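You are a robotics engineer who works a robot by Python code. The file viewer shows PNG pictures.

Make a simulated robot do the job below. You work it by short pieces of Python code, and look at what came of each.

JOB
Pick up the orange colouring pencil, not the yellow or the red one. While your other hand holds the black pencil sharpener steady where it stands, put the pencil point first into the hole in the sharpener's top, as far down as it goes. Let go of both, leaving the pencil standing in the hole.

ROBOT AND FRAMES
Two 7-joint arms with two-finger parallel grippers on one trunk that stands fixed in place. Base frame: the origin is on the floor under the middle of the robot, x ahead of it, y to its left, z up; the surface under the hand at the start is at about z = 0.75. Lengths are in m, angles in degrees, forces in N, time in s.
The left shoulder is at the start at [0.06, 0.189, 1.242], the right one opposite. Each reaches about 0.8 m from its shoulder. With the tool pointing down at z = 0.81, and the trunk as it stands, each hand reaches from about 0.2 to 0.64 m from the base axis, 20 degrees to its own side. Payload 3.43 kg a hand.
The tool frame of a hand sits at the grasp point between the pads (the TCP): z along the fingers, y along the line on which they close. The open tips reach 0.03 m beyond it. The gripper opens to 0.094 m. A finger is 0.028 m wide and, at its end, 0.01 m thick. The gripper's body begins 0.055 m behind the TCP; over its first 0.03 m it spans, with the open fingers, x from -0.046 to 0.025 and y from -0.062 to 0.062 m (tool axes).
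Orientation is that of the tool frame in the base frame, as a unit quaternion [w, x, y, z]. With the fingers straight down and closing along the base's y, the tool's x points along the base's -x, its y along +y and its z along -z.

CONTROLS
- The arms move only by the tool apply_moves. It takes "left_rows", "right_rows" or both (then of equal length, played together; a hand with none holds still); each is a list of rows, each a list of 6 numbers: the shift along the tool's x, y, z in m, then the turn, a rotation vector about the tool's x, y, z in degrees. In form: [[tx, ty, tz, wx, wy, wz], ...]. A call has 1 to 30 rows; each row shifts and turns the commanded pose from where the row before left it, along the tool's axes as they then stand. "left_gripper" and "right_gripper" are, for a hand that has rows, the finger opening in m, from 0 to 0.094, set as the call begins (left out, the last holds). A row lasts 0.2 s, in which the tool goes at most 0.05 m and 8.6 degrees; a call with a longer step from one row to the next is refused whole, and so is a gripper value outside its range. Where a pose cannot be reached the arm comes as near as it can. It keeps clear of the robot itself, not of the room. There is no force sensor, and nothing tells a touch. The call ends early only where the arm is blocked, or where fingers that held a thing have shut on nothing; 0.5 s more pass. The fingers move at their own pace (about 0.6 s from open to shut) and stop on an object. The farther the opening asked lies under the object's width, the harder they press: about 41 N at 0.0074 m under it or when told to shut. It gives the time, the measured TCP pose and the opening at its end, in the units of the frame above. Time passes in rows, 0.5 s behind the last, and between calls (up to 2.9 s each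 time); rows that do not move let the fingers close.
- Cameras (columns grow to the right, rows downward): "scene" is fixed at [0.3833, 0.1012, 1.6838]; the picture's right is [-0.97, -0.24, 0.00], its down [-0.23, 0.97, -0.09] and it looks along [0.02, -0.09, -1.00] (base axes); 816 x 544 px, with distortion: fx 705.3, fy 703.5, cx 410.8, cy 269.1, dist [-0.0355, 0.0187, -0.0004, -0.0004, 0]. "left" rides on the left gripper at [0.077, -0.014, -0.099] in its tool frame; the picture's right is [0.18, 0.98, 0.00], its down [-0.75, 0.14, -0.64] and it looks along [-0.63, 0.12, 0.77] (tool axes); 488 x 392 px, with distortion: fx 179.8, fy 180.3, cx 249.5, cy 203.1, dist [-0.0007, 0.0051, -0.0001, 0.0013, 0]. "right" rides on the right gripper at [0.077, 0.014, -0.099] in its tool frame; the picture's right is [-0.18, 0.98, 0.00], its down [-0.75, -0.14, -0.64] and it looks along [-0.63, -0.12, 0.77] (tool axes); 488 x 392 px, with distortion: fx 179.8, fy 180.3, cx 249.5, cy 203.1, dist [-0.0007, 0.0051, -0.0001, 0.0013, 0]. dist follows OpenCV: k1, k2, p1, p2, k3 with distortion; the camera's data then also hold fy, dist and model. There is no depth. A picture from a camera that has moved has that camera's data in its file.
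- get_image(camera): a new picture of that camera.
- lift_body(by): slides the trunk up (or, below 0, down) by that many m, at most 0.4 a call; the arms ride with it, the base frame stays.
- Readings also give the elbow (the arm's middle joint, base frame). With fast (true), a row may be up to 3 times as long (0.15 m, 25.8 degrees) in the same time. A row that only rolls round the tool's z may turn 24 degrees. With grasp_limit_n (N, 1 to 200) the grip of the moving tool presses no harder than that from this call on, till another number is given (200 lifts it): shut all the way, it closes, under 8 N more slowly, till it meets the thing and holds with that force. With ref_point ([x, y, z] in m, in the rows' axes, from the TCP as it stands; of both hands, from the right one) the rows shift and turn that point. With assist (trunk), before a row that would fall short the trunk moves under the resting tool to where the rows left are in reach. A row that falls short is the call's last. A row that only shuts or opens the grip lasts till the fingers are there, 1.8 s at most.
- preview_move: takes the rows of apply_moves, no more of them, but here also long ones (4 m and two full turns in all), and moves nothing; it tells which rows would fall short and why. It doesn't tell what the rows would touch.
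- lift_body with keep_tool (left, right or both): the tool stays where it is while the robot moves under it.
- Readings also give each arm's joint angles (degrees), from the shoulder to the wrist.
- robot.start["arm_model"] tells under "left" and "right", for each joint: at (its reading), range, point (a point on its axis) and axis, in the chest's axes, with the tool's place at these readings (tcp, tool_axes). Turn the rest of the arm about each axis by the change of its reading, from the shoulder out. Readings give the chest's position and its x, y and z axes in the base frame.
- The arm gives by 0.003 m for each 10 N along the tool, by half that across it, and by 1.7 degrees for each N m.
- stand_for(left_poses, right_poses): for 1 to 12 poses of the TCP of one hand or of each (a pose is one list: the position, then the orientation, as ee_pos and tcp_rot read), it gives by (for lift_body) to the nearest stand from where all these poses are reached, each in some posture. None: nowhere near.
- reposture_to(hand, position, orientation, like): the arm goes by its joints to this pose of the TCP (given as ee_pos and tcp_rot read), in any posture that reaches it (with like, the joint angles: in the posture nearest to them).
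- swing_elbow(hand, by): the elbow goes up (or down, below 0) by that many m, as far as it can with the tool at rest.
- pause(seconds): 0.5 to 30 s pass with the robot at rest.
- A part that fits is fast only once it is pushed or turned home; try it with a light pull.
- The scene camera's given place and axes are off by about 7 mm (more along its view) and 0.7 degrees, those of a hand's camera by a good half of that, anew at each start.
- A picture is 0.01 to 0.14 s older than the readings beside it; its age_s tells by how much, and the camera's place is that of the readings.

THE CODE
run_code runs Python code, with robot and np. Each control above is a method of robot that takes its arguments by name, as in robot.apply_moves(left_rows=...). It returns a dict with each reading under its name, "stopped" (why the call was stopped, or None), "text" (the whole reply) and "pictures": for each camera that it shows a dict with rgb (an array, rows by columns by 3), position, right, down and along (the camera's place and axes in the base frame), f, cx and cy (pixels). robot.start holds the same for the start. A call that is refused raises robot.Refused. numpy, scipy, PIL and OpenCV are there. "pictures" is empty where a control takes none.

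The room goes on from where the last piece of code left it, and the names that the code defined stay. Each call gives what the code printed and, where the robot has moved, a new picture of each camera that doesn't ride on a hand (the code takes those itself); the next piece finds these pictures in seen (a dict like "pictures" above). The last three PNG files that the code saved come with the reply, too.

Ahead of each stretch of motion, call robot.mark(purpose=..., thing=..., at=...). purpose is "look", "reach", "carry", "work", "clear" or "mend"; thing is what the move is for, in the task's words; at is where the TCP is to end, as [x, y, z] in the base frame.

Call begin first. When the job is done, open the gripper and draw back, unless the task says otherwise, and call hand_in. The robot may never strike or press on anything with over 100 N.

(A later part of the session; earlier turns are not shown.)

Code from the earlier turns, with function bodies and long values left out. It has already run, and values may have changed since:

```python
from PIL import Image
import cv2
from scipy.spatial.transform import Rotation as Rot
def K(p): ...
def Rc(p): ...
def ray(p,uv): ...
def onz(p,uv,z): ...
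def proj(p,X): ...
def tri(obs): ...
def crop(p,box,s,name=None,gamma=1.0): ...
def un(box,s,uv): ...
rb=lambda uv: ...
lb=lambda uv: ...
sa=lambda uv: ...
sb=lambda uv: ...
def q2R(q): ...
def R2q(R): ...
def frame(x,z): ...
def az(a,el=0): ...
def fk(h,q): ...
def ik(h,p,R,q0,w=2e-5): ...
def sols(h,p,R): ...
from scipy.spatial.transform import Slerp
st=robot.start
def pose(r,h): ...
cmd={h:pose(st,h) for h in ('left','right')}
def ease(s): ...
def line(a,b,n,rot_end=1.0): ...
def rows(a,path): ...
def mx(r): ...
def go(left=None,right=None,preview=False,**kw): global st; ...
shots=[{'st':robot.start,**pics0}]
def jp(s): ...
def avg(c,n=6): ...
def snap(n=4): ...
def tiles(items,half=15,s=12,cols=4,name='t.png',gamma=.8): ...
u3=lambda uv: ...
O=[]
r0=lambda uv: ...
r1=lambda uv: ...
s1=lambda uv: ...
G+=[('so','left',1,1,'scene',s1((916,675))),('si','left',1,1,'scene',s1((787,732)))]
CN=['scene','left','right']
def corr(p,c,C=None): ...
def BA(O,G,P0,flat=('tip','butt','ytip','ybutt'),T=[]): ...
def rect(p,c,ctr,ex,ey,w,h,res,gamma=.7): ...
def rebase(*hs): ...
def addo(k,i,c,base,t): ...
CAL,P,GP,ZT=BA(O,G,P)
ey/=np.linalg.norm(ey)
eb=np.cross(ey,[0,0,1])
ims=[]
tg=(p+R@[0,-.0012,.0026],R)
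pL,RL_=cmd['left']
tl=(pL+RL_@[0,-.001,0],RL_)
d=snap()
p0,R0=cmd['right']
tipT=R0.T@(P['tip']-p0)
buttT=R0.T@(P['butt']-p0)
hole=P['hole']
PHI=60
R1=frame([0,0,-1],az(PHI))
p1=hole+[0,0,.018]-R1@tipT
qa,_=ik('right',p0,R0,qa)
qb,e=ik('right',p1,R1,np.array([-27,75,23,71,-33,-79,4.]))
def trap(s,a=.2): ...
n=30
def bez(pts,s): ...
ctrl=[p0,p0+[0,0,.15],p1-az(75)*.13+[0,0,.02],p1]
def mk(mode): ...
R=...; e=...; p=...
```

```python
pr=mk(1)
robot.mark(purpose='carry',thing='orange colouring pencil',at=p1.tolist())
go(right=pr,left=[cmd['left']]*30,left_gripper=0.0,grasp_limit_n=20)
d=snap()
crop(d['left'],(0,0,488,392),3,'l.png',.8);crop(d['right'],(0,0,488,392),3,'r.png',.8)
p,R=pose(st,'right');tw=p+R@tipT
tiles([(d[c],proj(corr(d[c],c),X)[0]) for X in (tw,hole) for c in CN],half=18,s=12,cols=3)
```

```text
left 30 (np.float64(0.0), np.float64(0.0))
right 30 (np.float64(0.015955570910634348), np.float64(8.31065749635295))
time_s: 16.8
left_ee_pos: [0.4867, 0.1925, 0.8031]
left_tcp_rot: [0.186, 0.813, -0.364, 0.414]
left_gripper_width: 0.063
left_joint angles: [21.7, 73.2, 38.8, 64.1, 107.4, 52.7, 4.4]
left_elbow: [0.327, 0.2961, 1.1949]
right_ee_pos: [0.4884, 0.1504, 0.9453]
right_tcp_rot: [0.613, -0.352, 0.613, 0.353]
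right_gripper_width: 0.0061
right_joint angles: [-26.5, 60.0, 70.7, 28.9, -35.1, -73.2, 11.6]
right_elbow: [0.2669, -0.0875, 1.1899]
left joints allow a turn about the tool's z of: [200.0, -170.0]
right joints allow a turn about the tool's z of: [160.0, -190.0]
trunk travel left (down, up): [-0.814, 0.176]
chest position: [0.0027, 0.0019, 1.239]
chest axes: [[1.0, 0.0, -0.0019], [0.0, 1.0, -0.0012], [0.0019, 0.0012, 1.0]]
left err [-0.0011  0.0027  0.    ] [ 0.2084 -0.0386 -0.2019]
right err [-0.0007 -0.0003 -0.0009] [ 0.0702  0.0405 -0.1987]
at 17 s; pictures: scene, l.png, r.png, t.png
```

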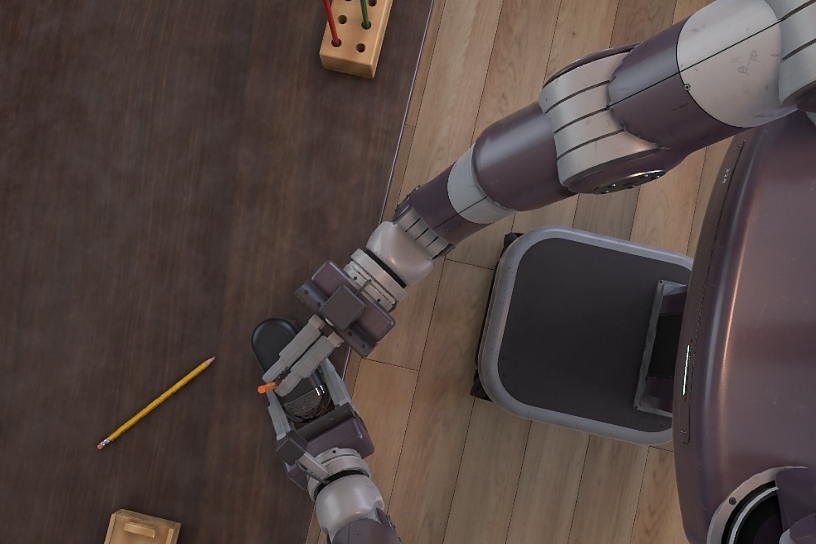

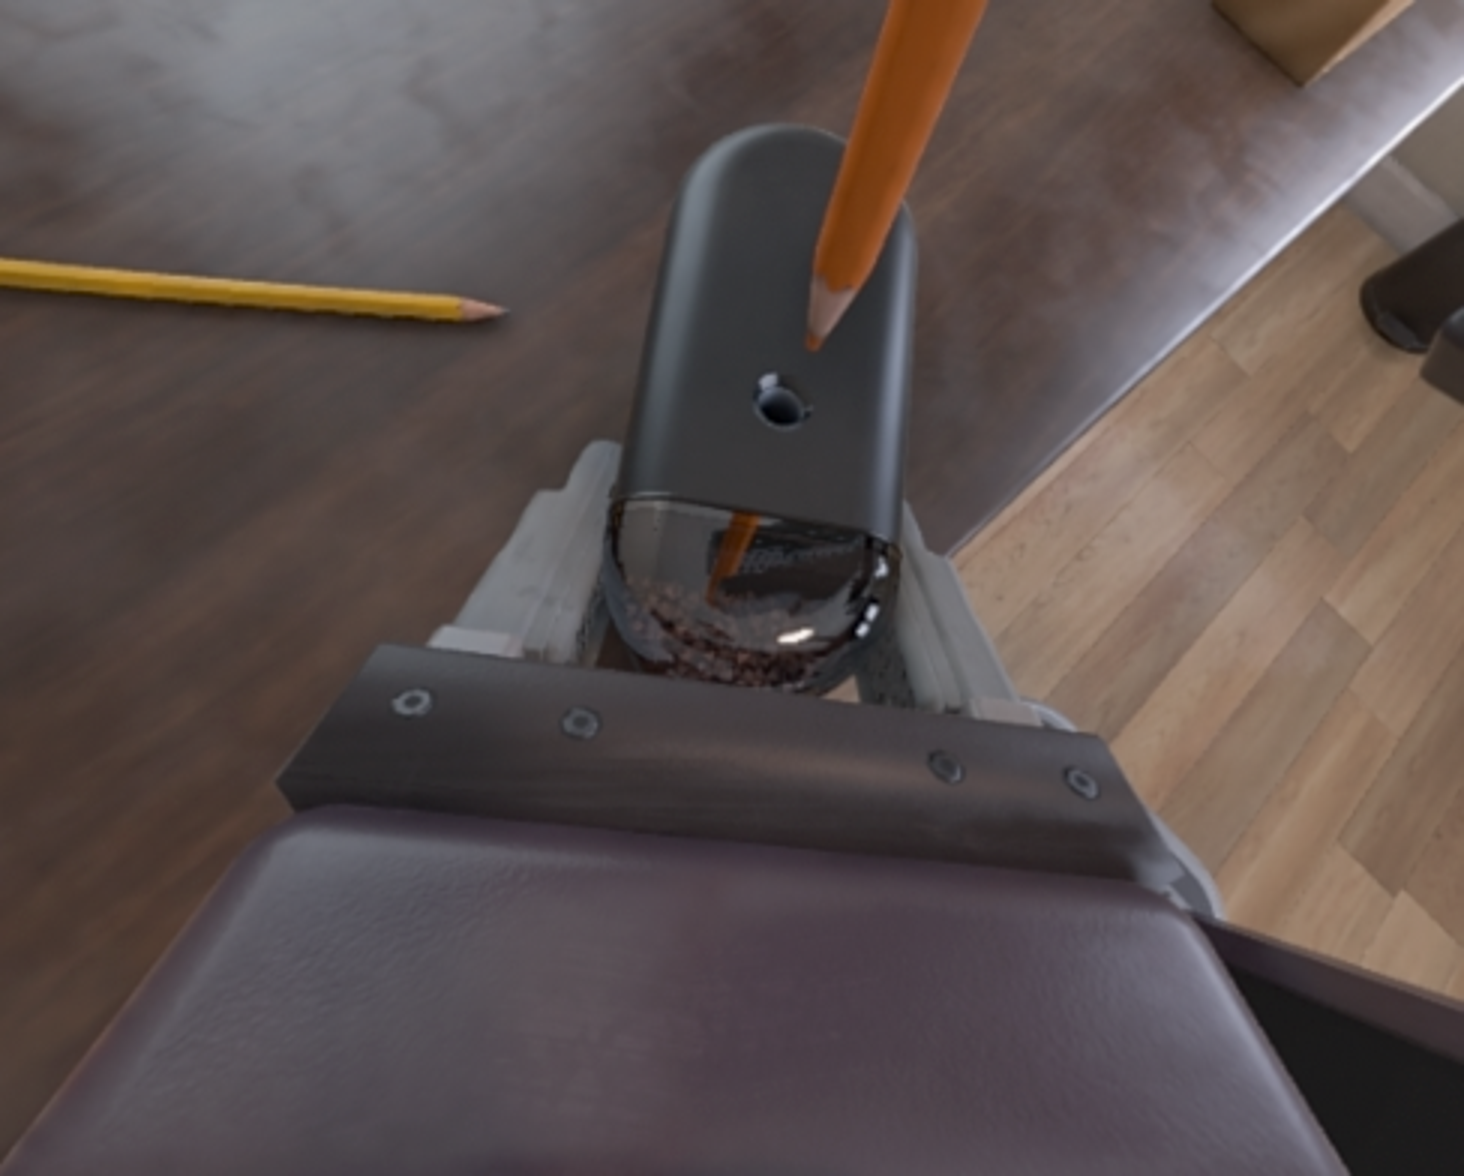

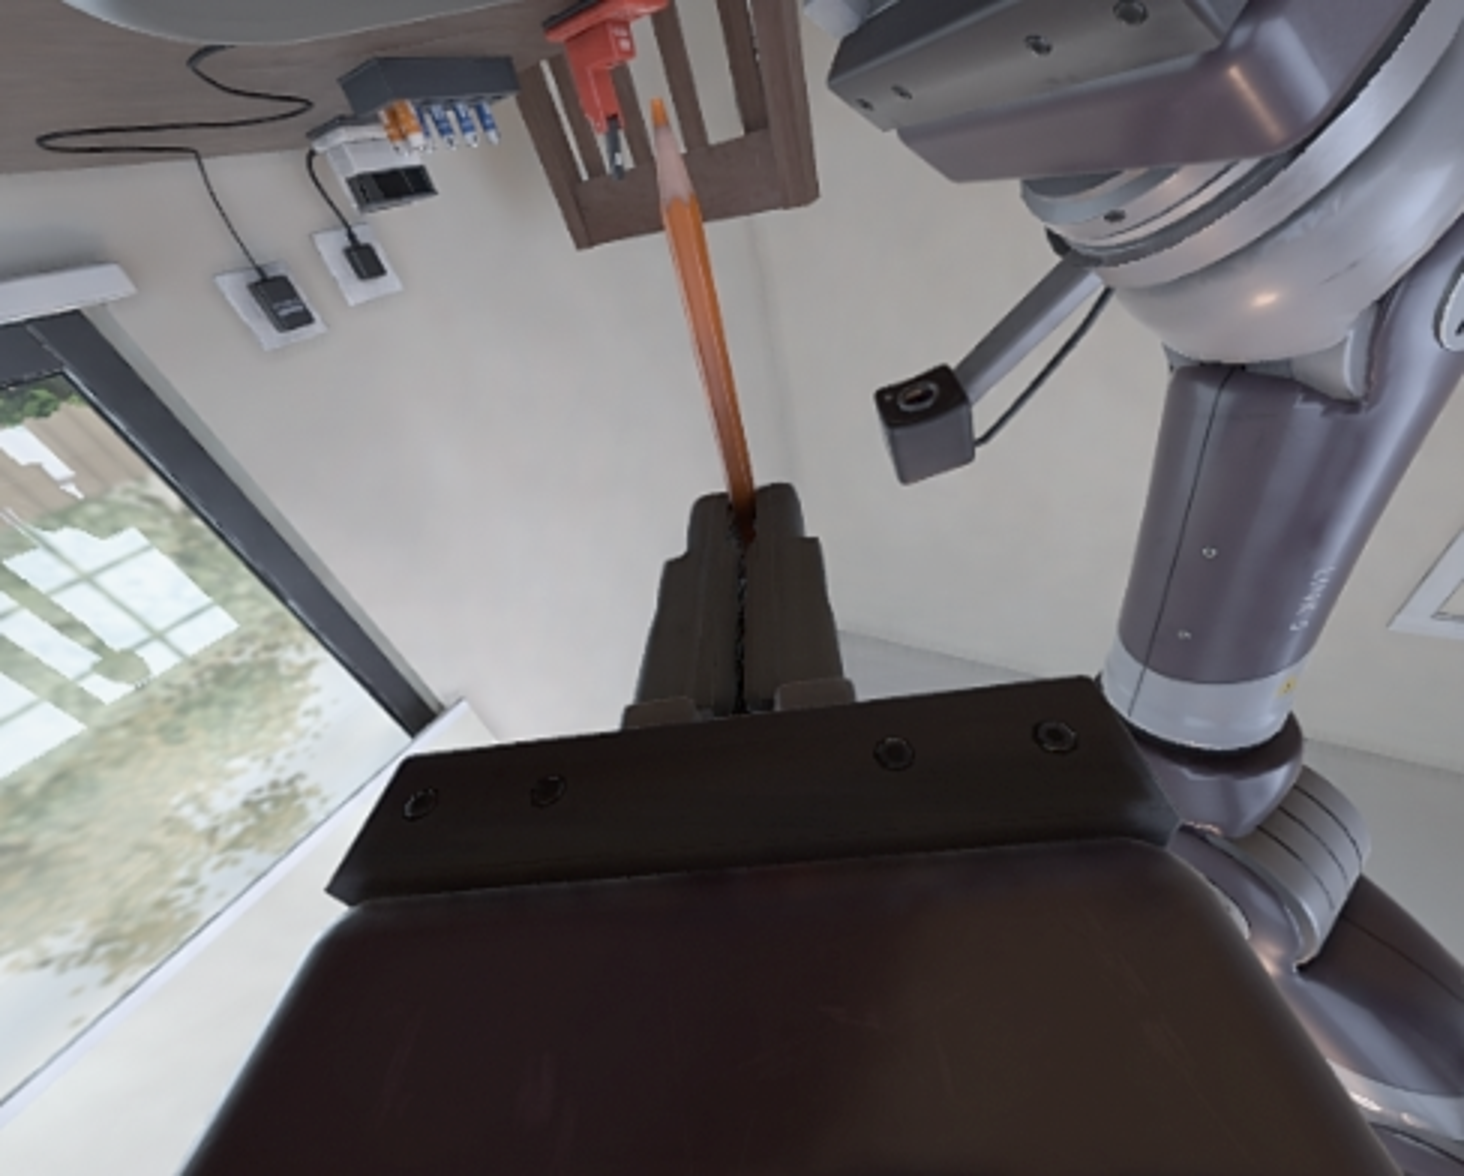

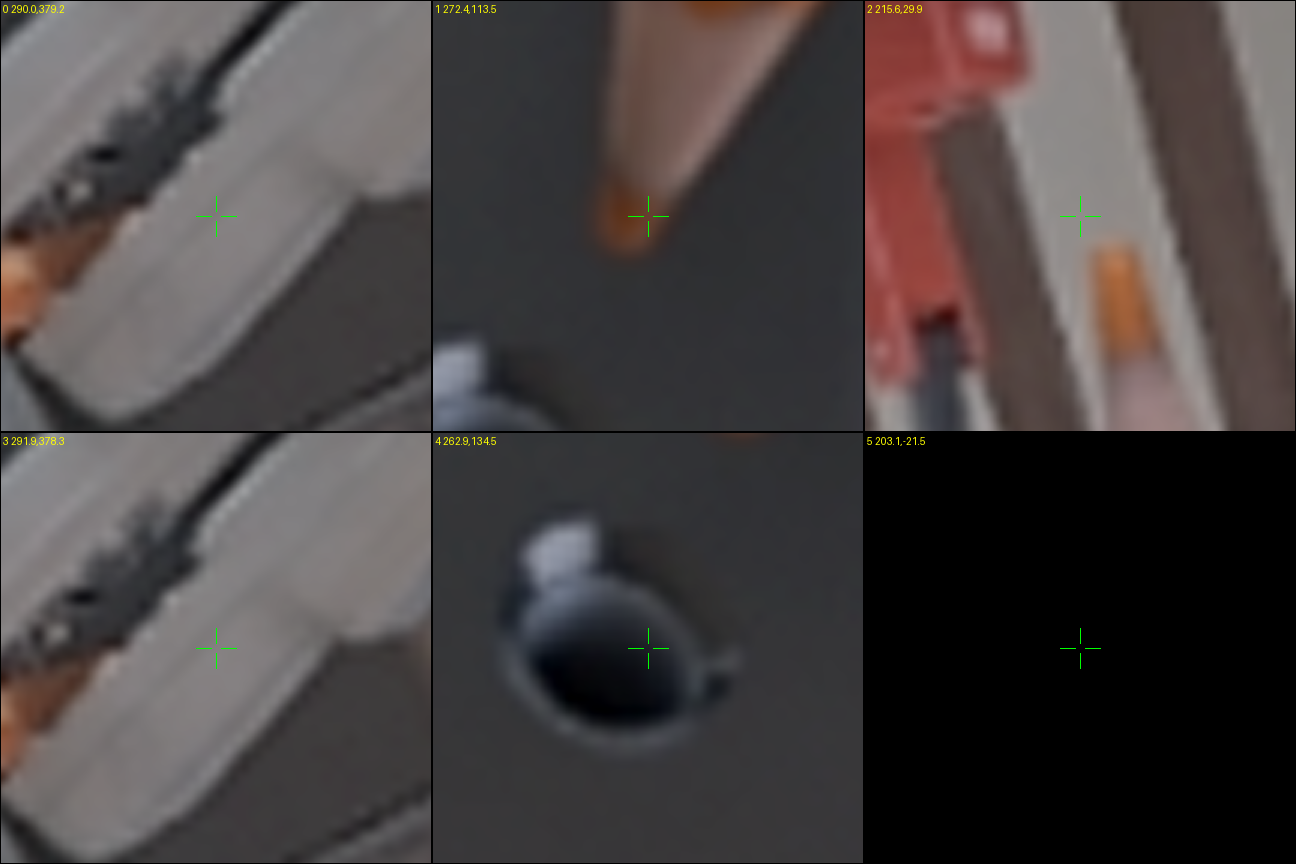

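```python
def axis_plane(p,c,v0,v1,u0,u1,show=True):
    a=p['rgb'].astype(float);m=(a[...,0]-a[...,2])/(a.sum(2)+30);q=corr(p,c);E=[[],[]]
    for v in range(v0,v1):
        uc=int(round(u0+(u1-u0)*(v-v0)/(v1-v0)));row=m[v];pk=np.median(row[uc-2:uc+3])
        for k,s in enumerate((-1,1)):
            u=uc
            while row[u]>pk*.5 and abs(u-uc)<40:u+=s
            bg=row[u+3*s];th=(row[u-3*s]+bg)/2;u=u-3*s
            while row[u]>th and abs(u-uc)<40:u+=s
            E[k].append((u-s*(th-row[u])/(row[u-s]-row[u]+1e-9),v))
    ns=[]
    for e in E:
        D=np.array([ray(q,uv)[1] for uv in e])
        for _ in range(3):
            nn=np.linalg.svd(D)[2][-1];r=np.abs(D@nn);D=D[r<max(3*np.median(r),1e-4)]
        ns.append(nn*np.sign(nn@q['right']))
    ang=np.arccos(ns[0]@ns[1]);nn=ns[0]+ns[1];nn/=np.linalg.norm(nn)
    return nn,q['position'],ang
def axis2(A,B):
    dv=np.cross(A[0],B[0]);dv/=np.linalg.norm(dv);dv*=-np.sign(dv[2])
    at=lambda z:np.linalg.solve([A[0],B[0],[0,0,1]],[A[0]@A[1],B[0]@B[1],z])
    return dv,at
A=axis_plane(d['left'],'left',2,84,312,284);B=axis_plane(d['right'],'right',80,155,230,245)
dv,at=axis2(A,B);print('dir',dv,'at',at(.838),at(.855),at(.945))
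for X in (A,B):print('diam',2*np.sin(X[2]/2)*np.linalg.norm(np.cross(at(.9)-X[1],dv)))
cl,cr=corr(d['left'],'left'),corr(d['right'],'right')
print('tip',tri([(cl,(272.4-21/12,113.5+20/12)),(cr,(215.6+35/12,29.9+28/12))]),tw)
print('hole',onz(cl,(262.9-28/12,134.5-18/12),.8378),hole)
p,R=pose(st,'right');print('in tool',R.T@(at(.945)-p),R.T@dv)
print('left lens',proj(cr,cl['position']),u3((916,397)))
ims=[]
for dd,z in ((shots[2],.8378),(d,.8378),(shots[2],.835),(d,.835)):
    a=rect(dd['left'],'left',[hole[0],hole[1],z],[-1,0,0],[0,1,0],.02,.02,.00005,.6)
    for k in range(0,400,40):a[:,k]=a[:,k]*.6+np.array([0,100,0]);a[k]=a[k]*.6+np.array([0,100,0])
    ims.append(a)
Image.fromarray(np.hstack(ims)).save('t.png')
tiles([(d['scene'],proj(corr(d['scene'],'scene'),at(1.015))[0]),(d['right'],proj(cr,cl['position'])[0]),(d['scene'],(270,330)),(shots[1]['scene'],(270,330))],half=20,s=10,name='s.png')
```

```text
dir [-0.0025 -0.0032 -1.    ] at [0.5018 0.1755 0.838 ] [0.5018 0.1756 0.855 ] [0.502  0.1759 0.945 ]
diam 0.006984967157979348
diam 0.0071178491834054565
tip (array([0.5015, 0.1756, 0.8558]), [0.00020209394369136562, 0.00020209394369148114]) [0.5019 0.1738 0.8549]
hole [0.504  0.1745 0.8378] [0.5025 0.174  0.8378]
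in tool [0.0003 0.001  0.0289] [ 1.     -0.0006 -0.0048]
left lens [[305.6999 126.341 ]] (305.0, 132.0)
at 17 s; pictures: t.png, s.png
```

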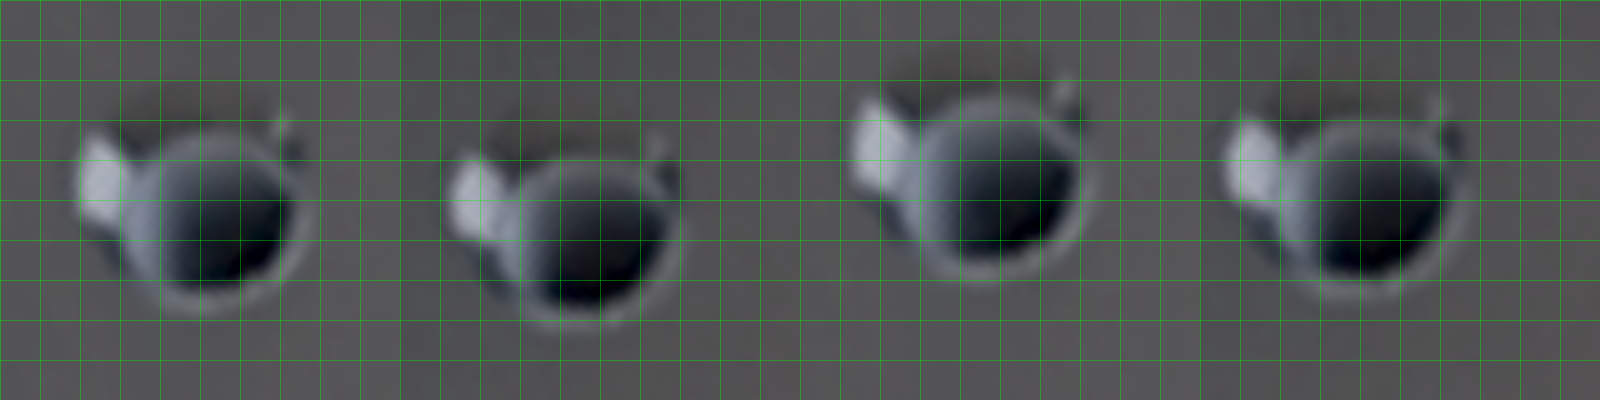

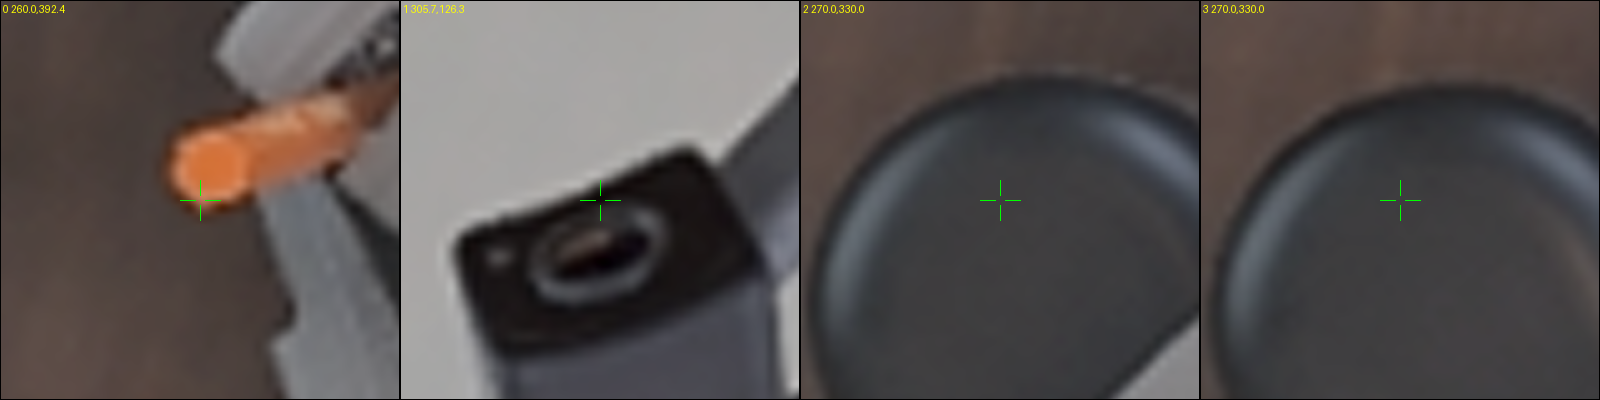

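```python
rebase('right');p,R=cmd['right'];tg=(p+[.0023,-.0009,-.018],R)
robot.mark(purpose='carry',thing='orange colouring pencil',at=tg[0].tolist())
pr=[(p+np.array([.0023,-.0009,0])*ease(min(1,i/3))+np.array([0,0,-.018])*ease(i/5),R) for i in range(1,6)]
go(right=pr)
d=snap()
crop(d['left'],(190,40,330,190),7,'l.png',.7);crop(d['right'],(130,0,330,180),6,'r.png',.8)
```

```text
right 5 (np.float64(0.0053663393218674835), np.float64(0.0))
time_s: 18.0
left_ee_pos: [0.4868, 0.1925, 0.8031]
left_tcp_rot: [0.186, 0.813, -0.364, 0.414]
left_gripper_width: 0.063
left_joint angles: [21.7, 73.2, 38.8, 64.1, 107.4, 52.8, 4.4]
left_elbow: [0.327, 0.2961, 1.1949]
right_ee_pos: [0.4899, 0.1512, 0.9278]
right_tcp_rot: [0.613, -0.352, 0.613, 0.353]
right_gripper_width: 0.0061
right_joint angles: [-26.2, 65.8, 67.5, 26.4, -35.3, -73.3, 11.7]
right_elbow: [0.2706, -0.0835, 1.1696]
right joints allow a turn about the tool's z of: [160.0, -190.0]
trunk travel left (down, up): [-0.814, 0.176]
chest position: [0.0029, 0.0019, 1.239]
chest axes: [[1.0, 0.0, -0.002], [0.0, 1.0, -0.0012], [0.002, 0.0012, 1.0]]
right err [-0.0008  0.0017  0.0005] [0. 0. 0.]
at 18 s; pictures: scene, l.png, r.png
```

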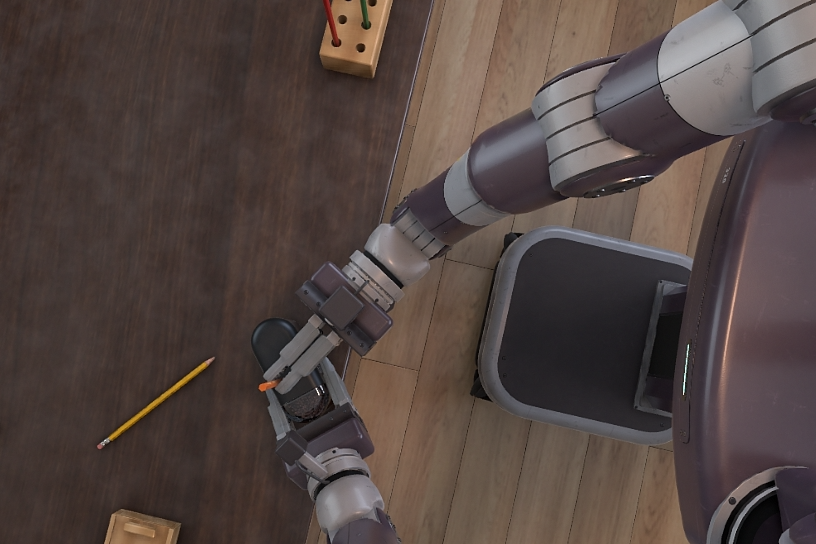

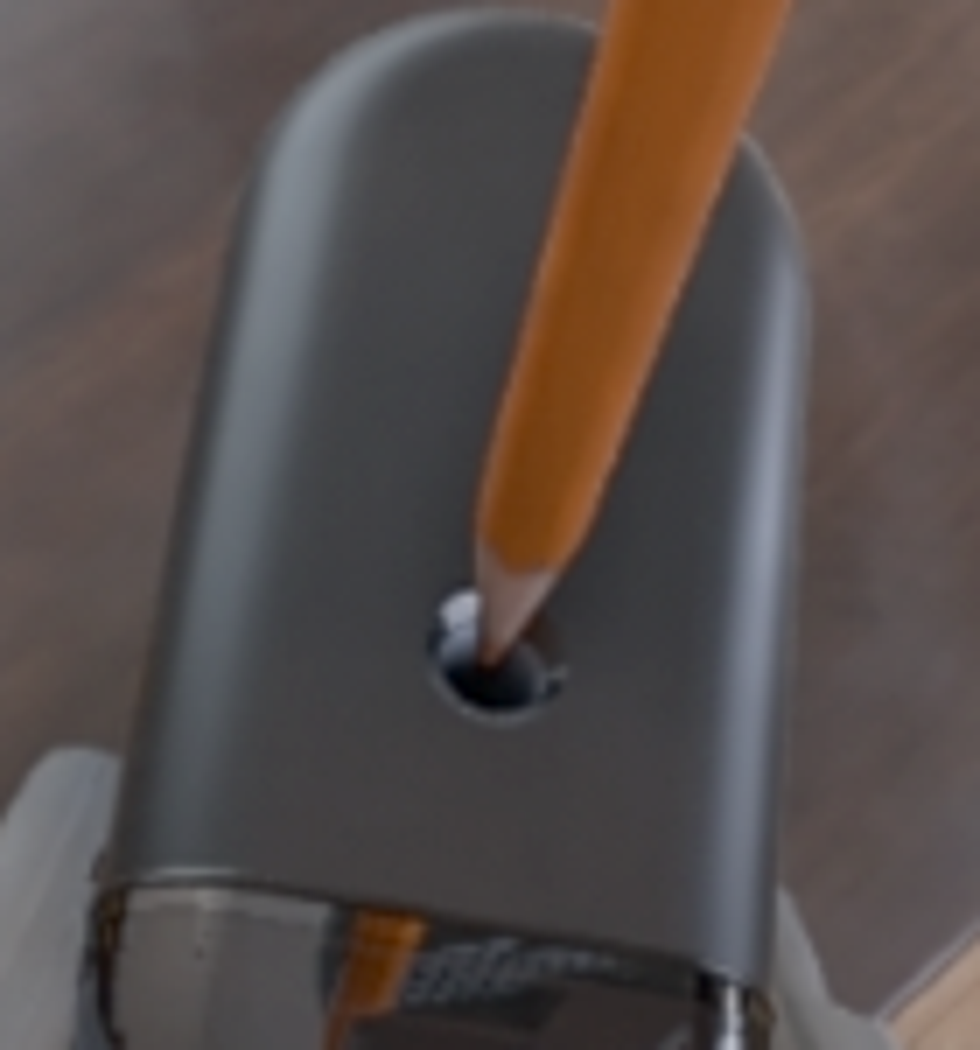

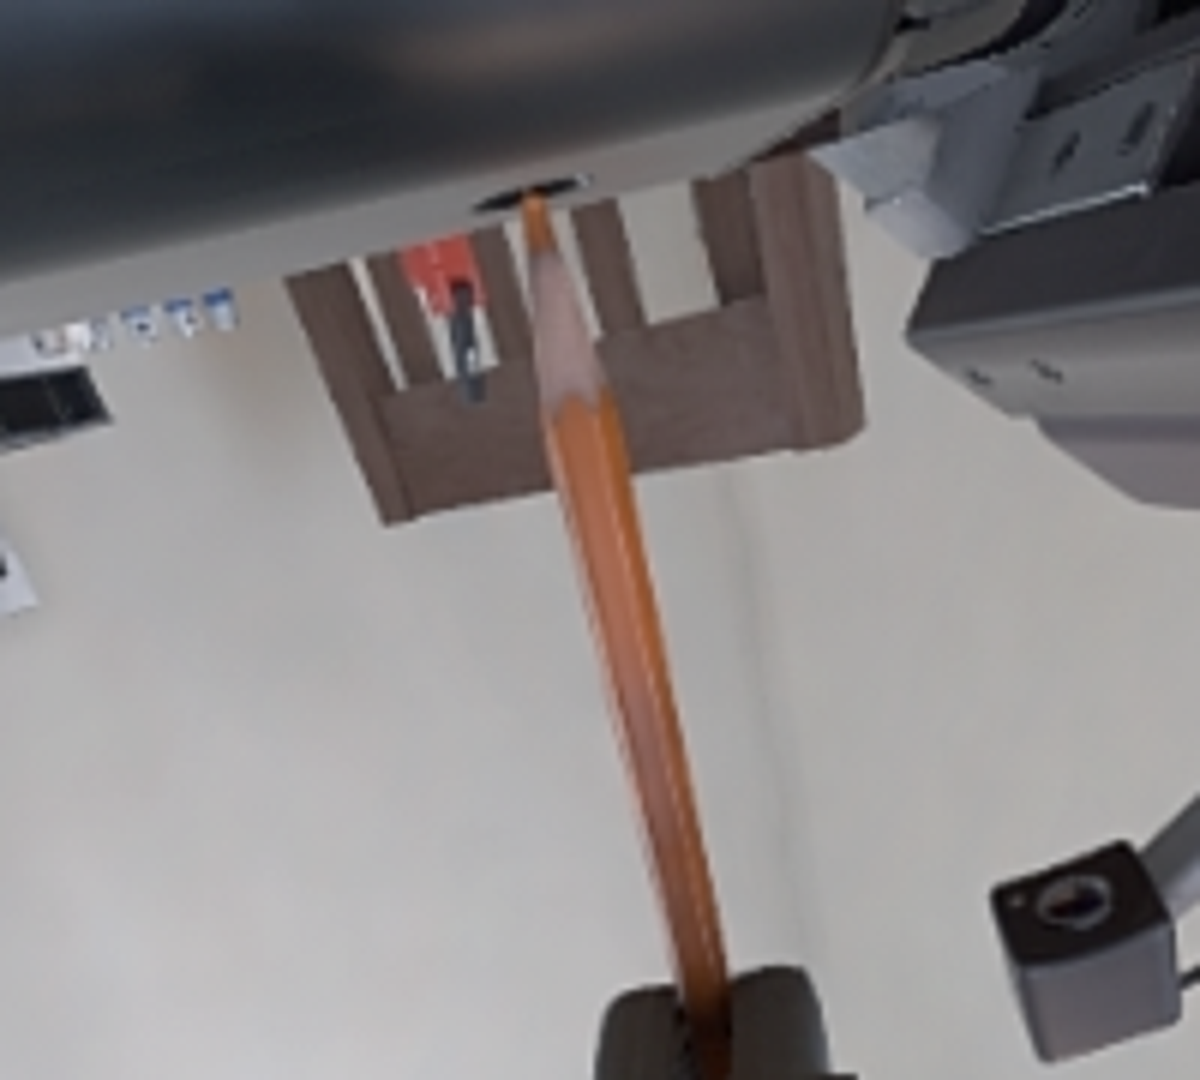

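```python
ref=d
rebase('right');p,R=cmd['right'];zmouth=p[2];tg=(p+[0,0,-.030],R)
robot.mark(purpose='work',thing='orange colouring pencil',at=tg[0].tolist())
go(right=line(cmd['right'],tg,10),grasp_limit_n=10)
d=snap()
crop(d['left'],(170,0,370,190),5,'l.png',.7);crop(d['right'],(130,0,350,240),5,'r.png',.8)
def buttpred(dd):
    p,R=pose(dd['st'],'right');return proj(corr(dd['scene'],'scene'),p+R@buttT)[0]
tiles([(dd['scene'],buttpred(dd)) for dd in shots[-3:]],half=20,s=12,cols=3,name='s.png')
```

```text
right 10 (np.float64(0.0044399999999999995), np.float64(1.0716505871948321e-14))
time_s: 20.1
left_ee_pos: [0.4868, 0.1925, 0.8031]
left_tcp_rot: [0.187, 0.813, -0.364, 0.414]
left_gripper_width: 0.063
left_joint angles: [21.7, 73.3, 38.8, 64.1, 107.3, 52.8, 4.5]
left_elbow: [0.327, 0.2961, 1.1949]
right_ee_pos: [0.4916, 0.1499, 0.8978]
right_tcp_rot: [0.612, -0.352, 0.614, 0.354]
right_gripper_width: 0.0061
right_joint angles: [-26.2, 75.1, 61.9, 22.5, -35.4, -73.1, 11.8]
right_elbow: [0.2726, -0.0845, 1.1398]
right joints allow a turn about the tool's z of: [160.0, -180.0]
trunk travel left (down, up): [-0.814, 0.176]
chest position: [0.0028, 0.0019, 1.239]
chest axes: [[1.0, 0.0, -0.002], [0.0, 1.0, -0.0012], [0.002, 0.0012, 1.0]]
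right err [ 0.0017 -0.0013  0.    ] [-0.0105  0.1808  0.0703]
at 20 s; pictures: scene, l.png, r.png, s.png
```

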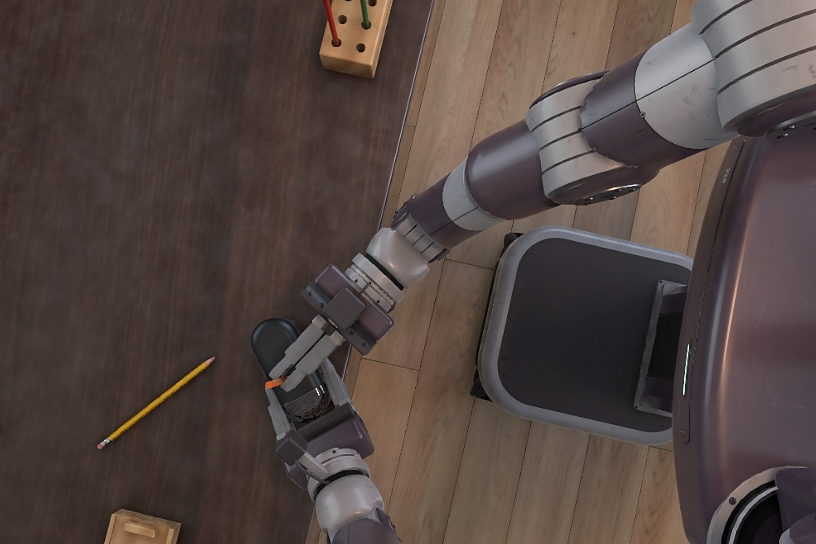

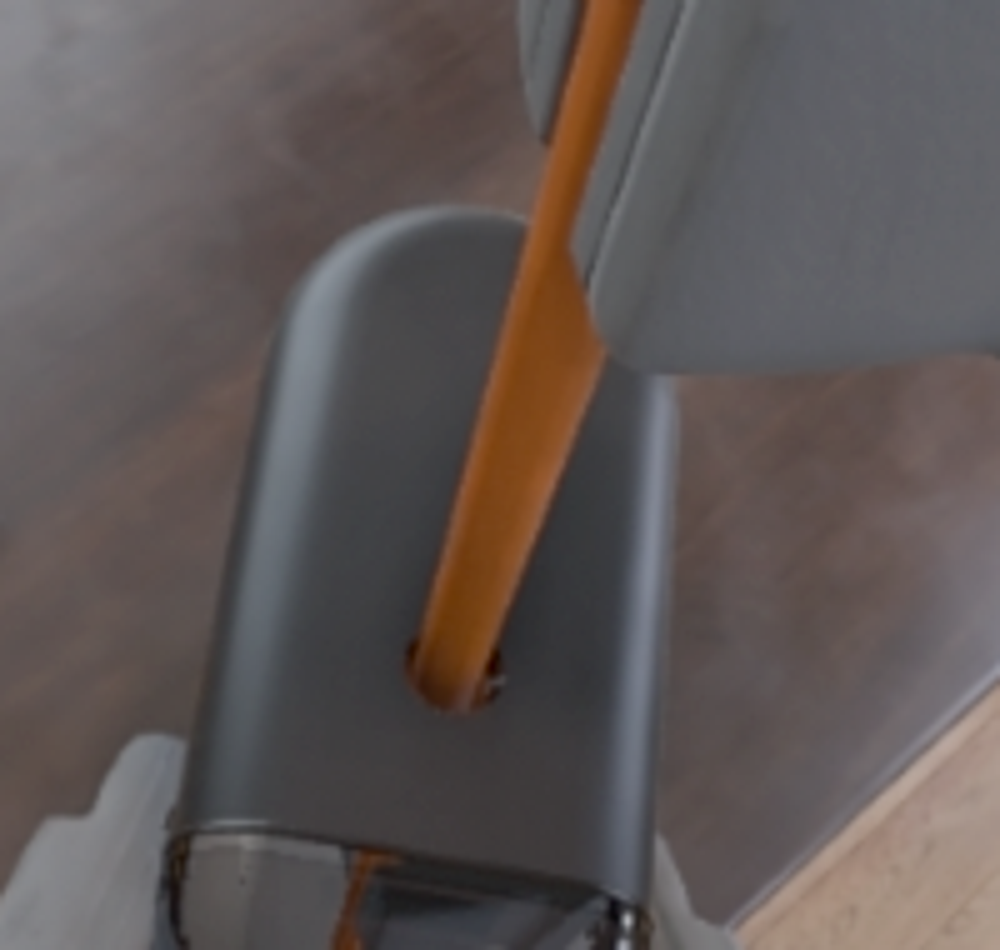

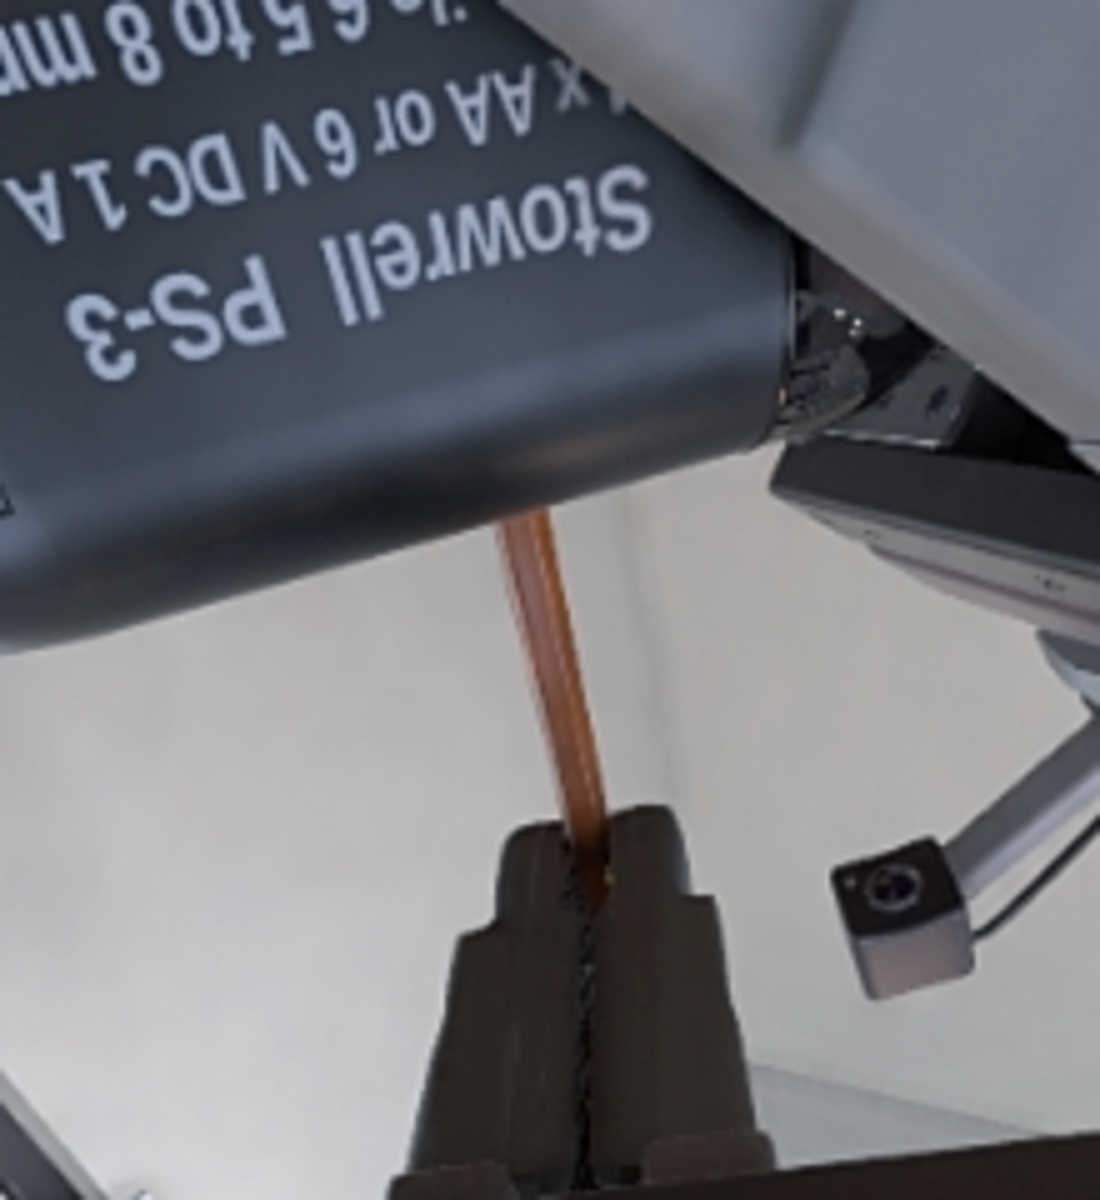

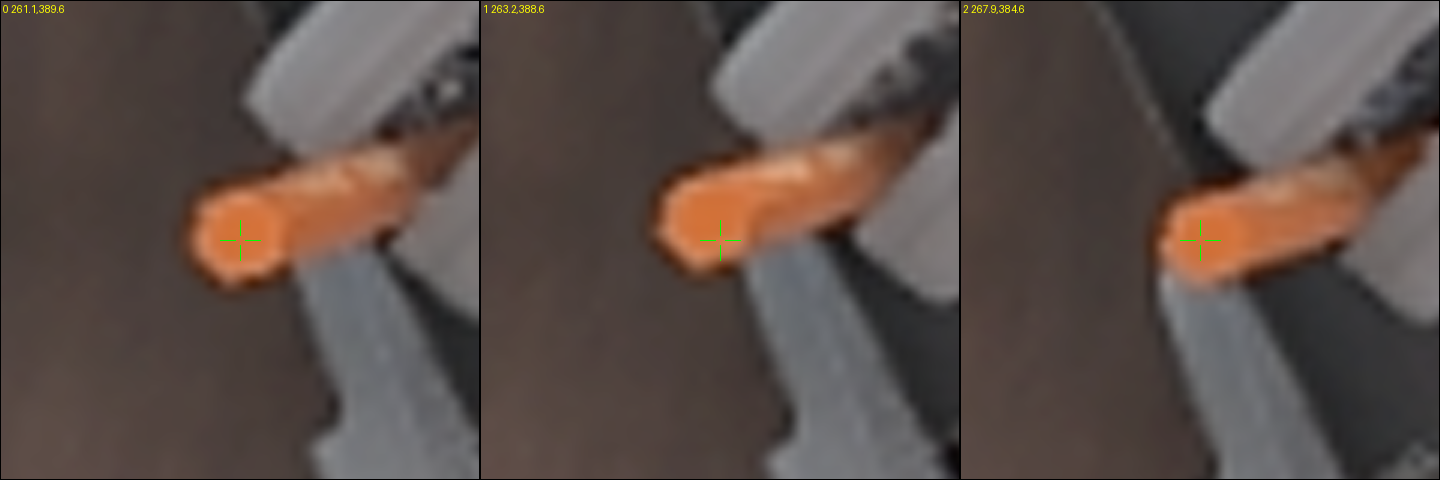

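```python
rebase('right');p,R=cmd['right'];tg=(p+[0,0,-.008],R)
robot.mark(purpose='work',thing='orange colouring pencil',at=tg[0].tolist())
go(right=line(cmd['right'],tg,5))
d=snap(8)
def side(c,box,s,name,k=2,g=.7):
    Image.fromarray(np.hstack([np.array(crop(dd[c],box,s,None,g)) for dd in shots[-k:]])).save(name)
side('left',(210,0,370,190),5,'l.png');side('right',(170,0,330,220),5,'r.png')
side('scene',(252,362,297,407),11,'s.png',3)
def shift(a,b,box,m=25):
    ga,gb=[cv2.cvtColor(x['rgb'],cv2.COLOR_RGB2GRAY).astype(np.float32) for x in (a,b)]
    ga,gb=a['rgb'].astype(np.float32),b['rgb'].astype(np.float32);s=8
    t=cv2.resize(ga[box[1]:box[3],box[0]:box[2]],None,fx=s,fy=s,interpolation=cv2.INTER_CUBIC)
    I=cv2.resize(gb[box[1]-m:box[3]+m,box[0]-m:box[2]+m],None,fx=s,fy=s,interpolation=cv2.INTER_CUBIC)
    r=cv2.matchTemplate(I,t,cv2.TM_CCOEFF_NORMED);_,v,_,l=cv2.minMaxLoc(r);return np.array(l)/s-m,round(v,2)
def buttedge(dd):
    a=dd['scene']['rgb'].astype(np.float32);m=a[...,0]-a[...,2];s=16
    I=cv2.resize(m[370:400,250:290],None,fx=s,fy=s,interpolation=cv2.INTER_CUBIC);y,x=np.nonzero(I>I.max()*.5)
    t=(x*.9-y*.43)/s;k=t<np.percentile(t,0.3)+3
    return np.array([x[k].mean()/s+250,y[k].mean()/s+370])
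for a,b in zip(shots[-4:-1],shots[-3:]):print('butt shift',buttedge(b)-buttedge(a),'hand',shift(a['scene'],b['scene'],(325,285,370,330),8))
```

```text
right 5 (np.float64(0.0023679999999999257), np.float64(9.229641261645831e-15))
time_s: 21.2
left_ee_pos: [0.4868, 0.1925, 0.803]
left_tcp_rot: [0.187, 0.813, -0.364, 0.414]
left_gripper_width: 0.063
left_joint angles: [21.7, 73.4, 38.7, 64.0, 107.2, 52.7, 4.7]
left_elbow: [0.327, 0.2961, 1.1949]
right_ee_pos: [0.4909, 0.1497, 0.8926]
right_tcp_rot: [0.614, -0.351, 0.612, 0.354]
right_gripper_width: 0.0061
right_joint angles: [-26.2, 77.5, 60.4, 21.5, -35.4, -73.2, 11.9]
right_elbow: [0.2709, -0.0836, 1.1309]
right joints allow a turn about the tool's z of: [160.0, -180.0]
trunk travel left (down, up): [-0.814, 0.176]
chest position: [0.0022, 0.0018, 1.2391]
chest axes: [[1.0, 0.0, -0.0014], [0.0, 1.0, -0.001], [0.0014, 0.001, 1.0]]
right err [-0.0007 -0.0002  0.0028] [ 0.2318 -0.2403 -0.0708]
butt shift [ 1.1056 -2.1203] hand (array([-1.125, -0.125]), 0.91)
butt shift [ 6.4056 -2.6864] hand (array([2.625, 1.25 ]), 0.8)
butt shift [ 1.5063 -0.7626] hand (array([0.625, 0.   ]), 0.95)
at 22 s; pictures: scene, l.png, r.png, s.png
```

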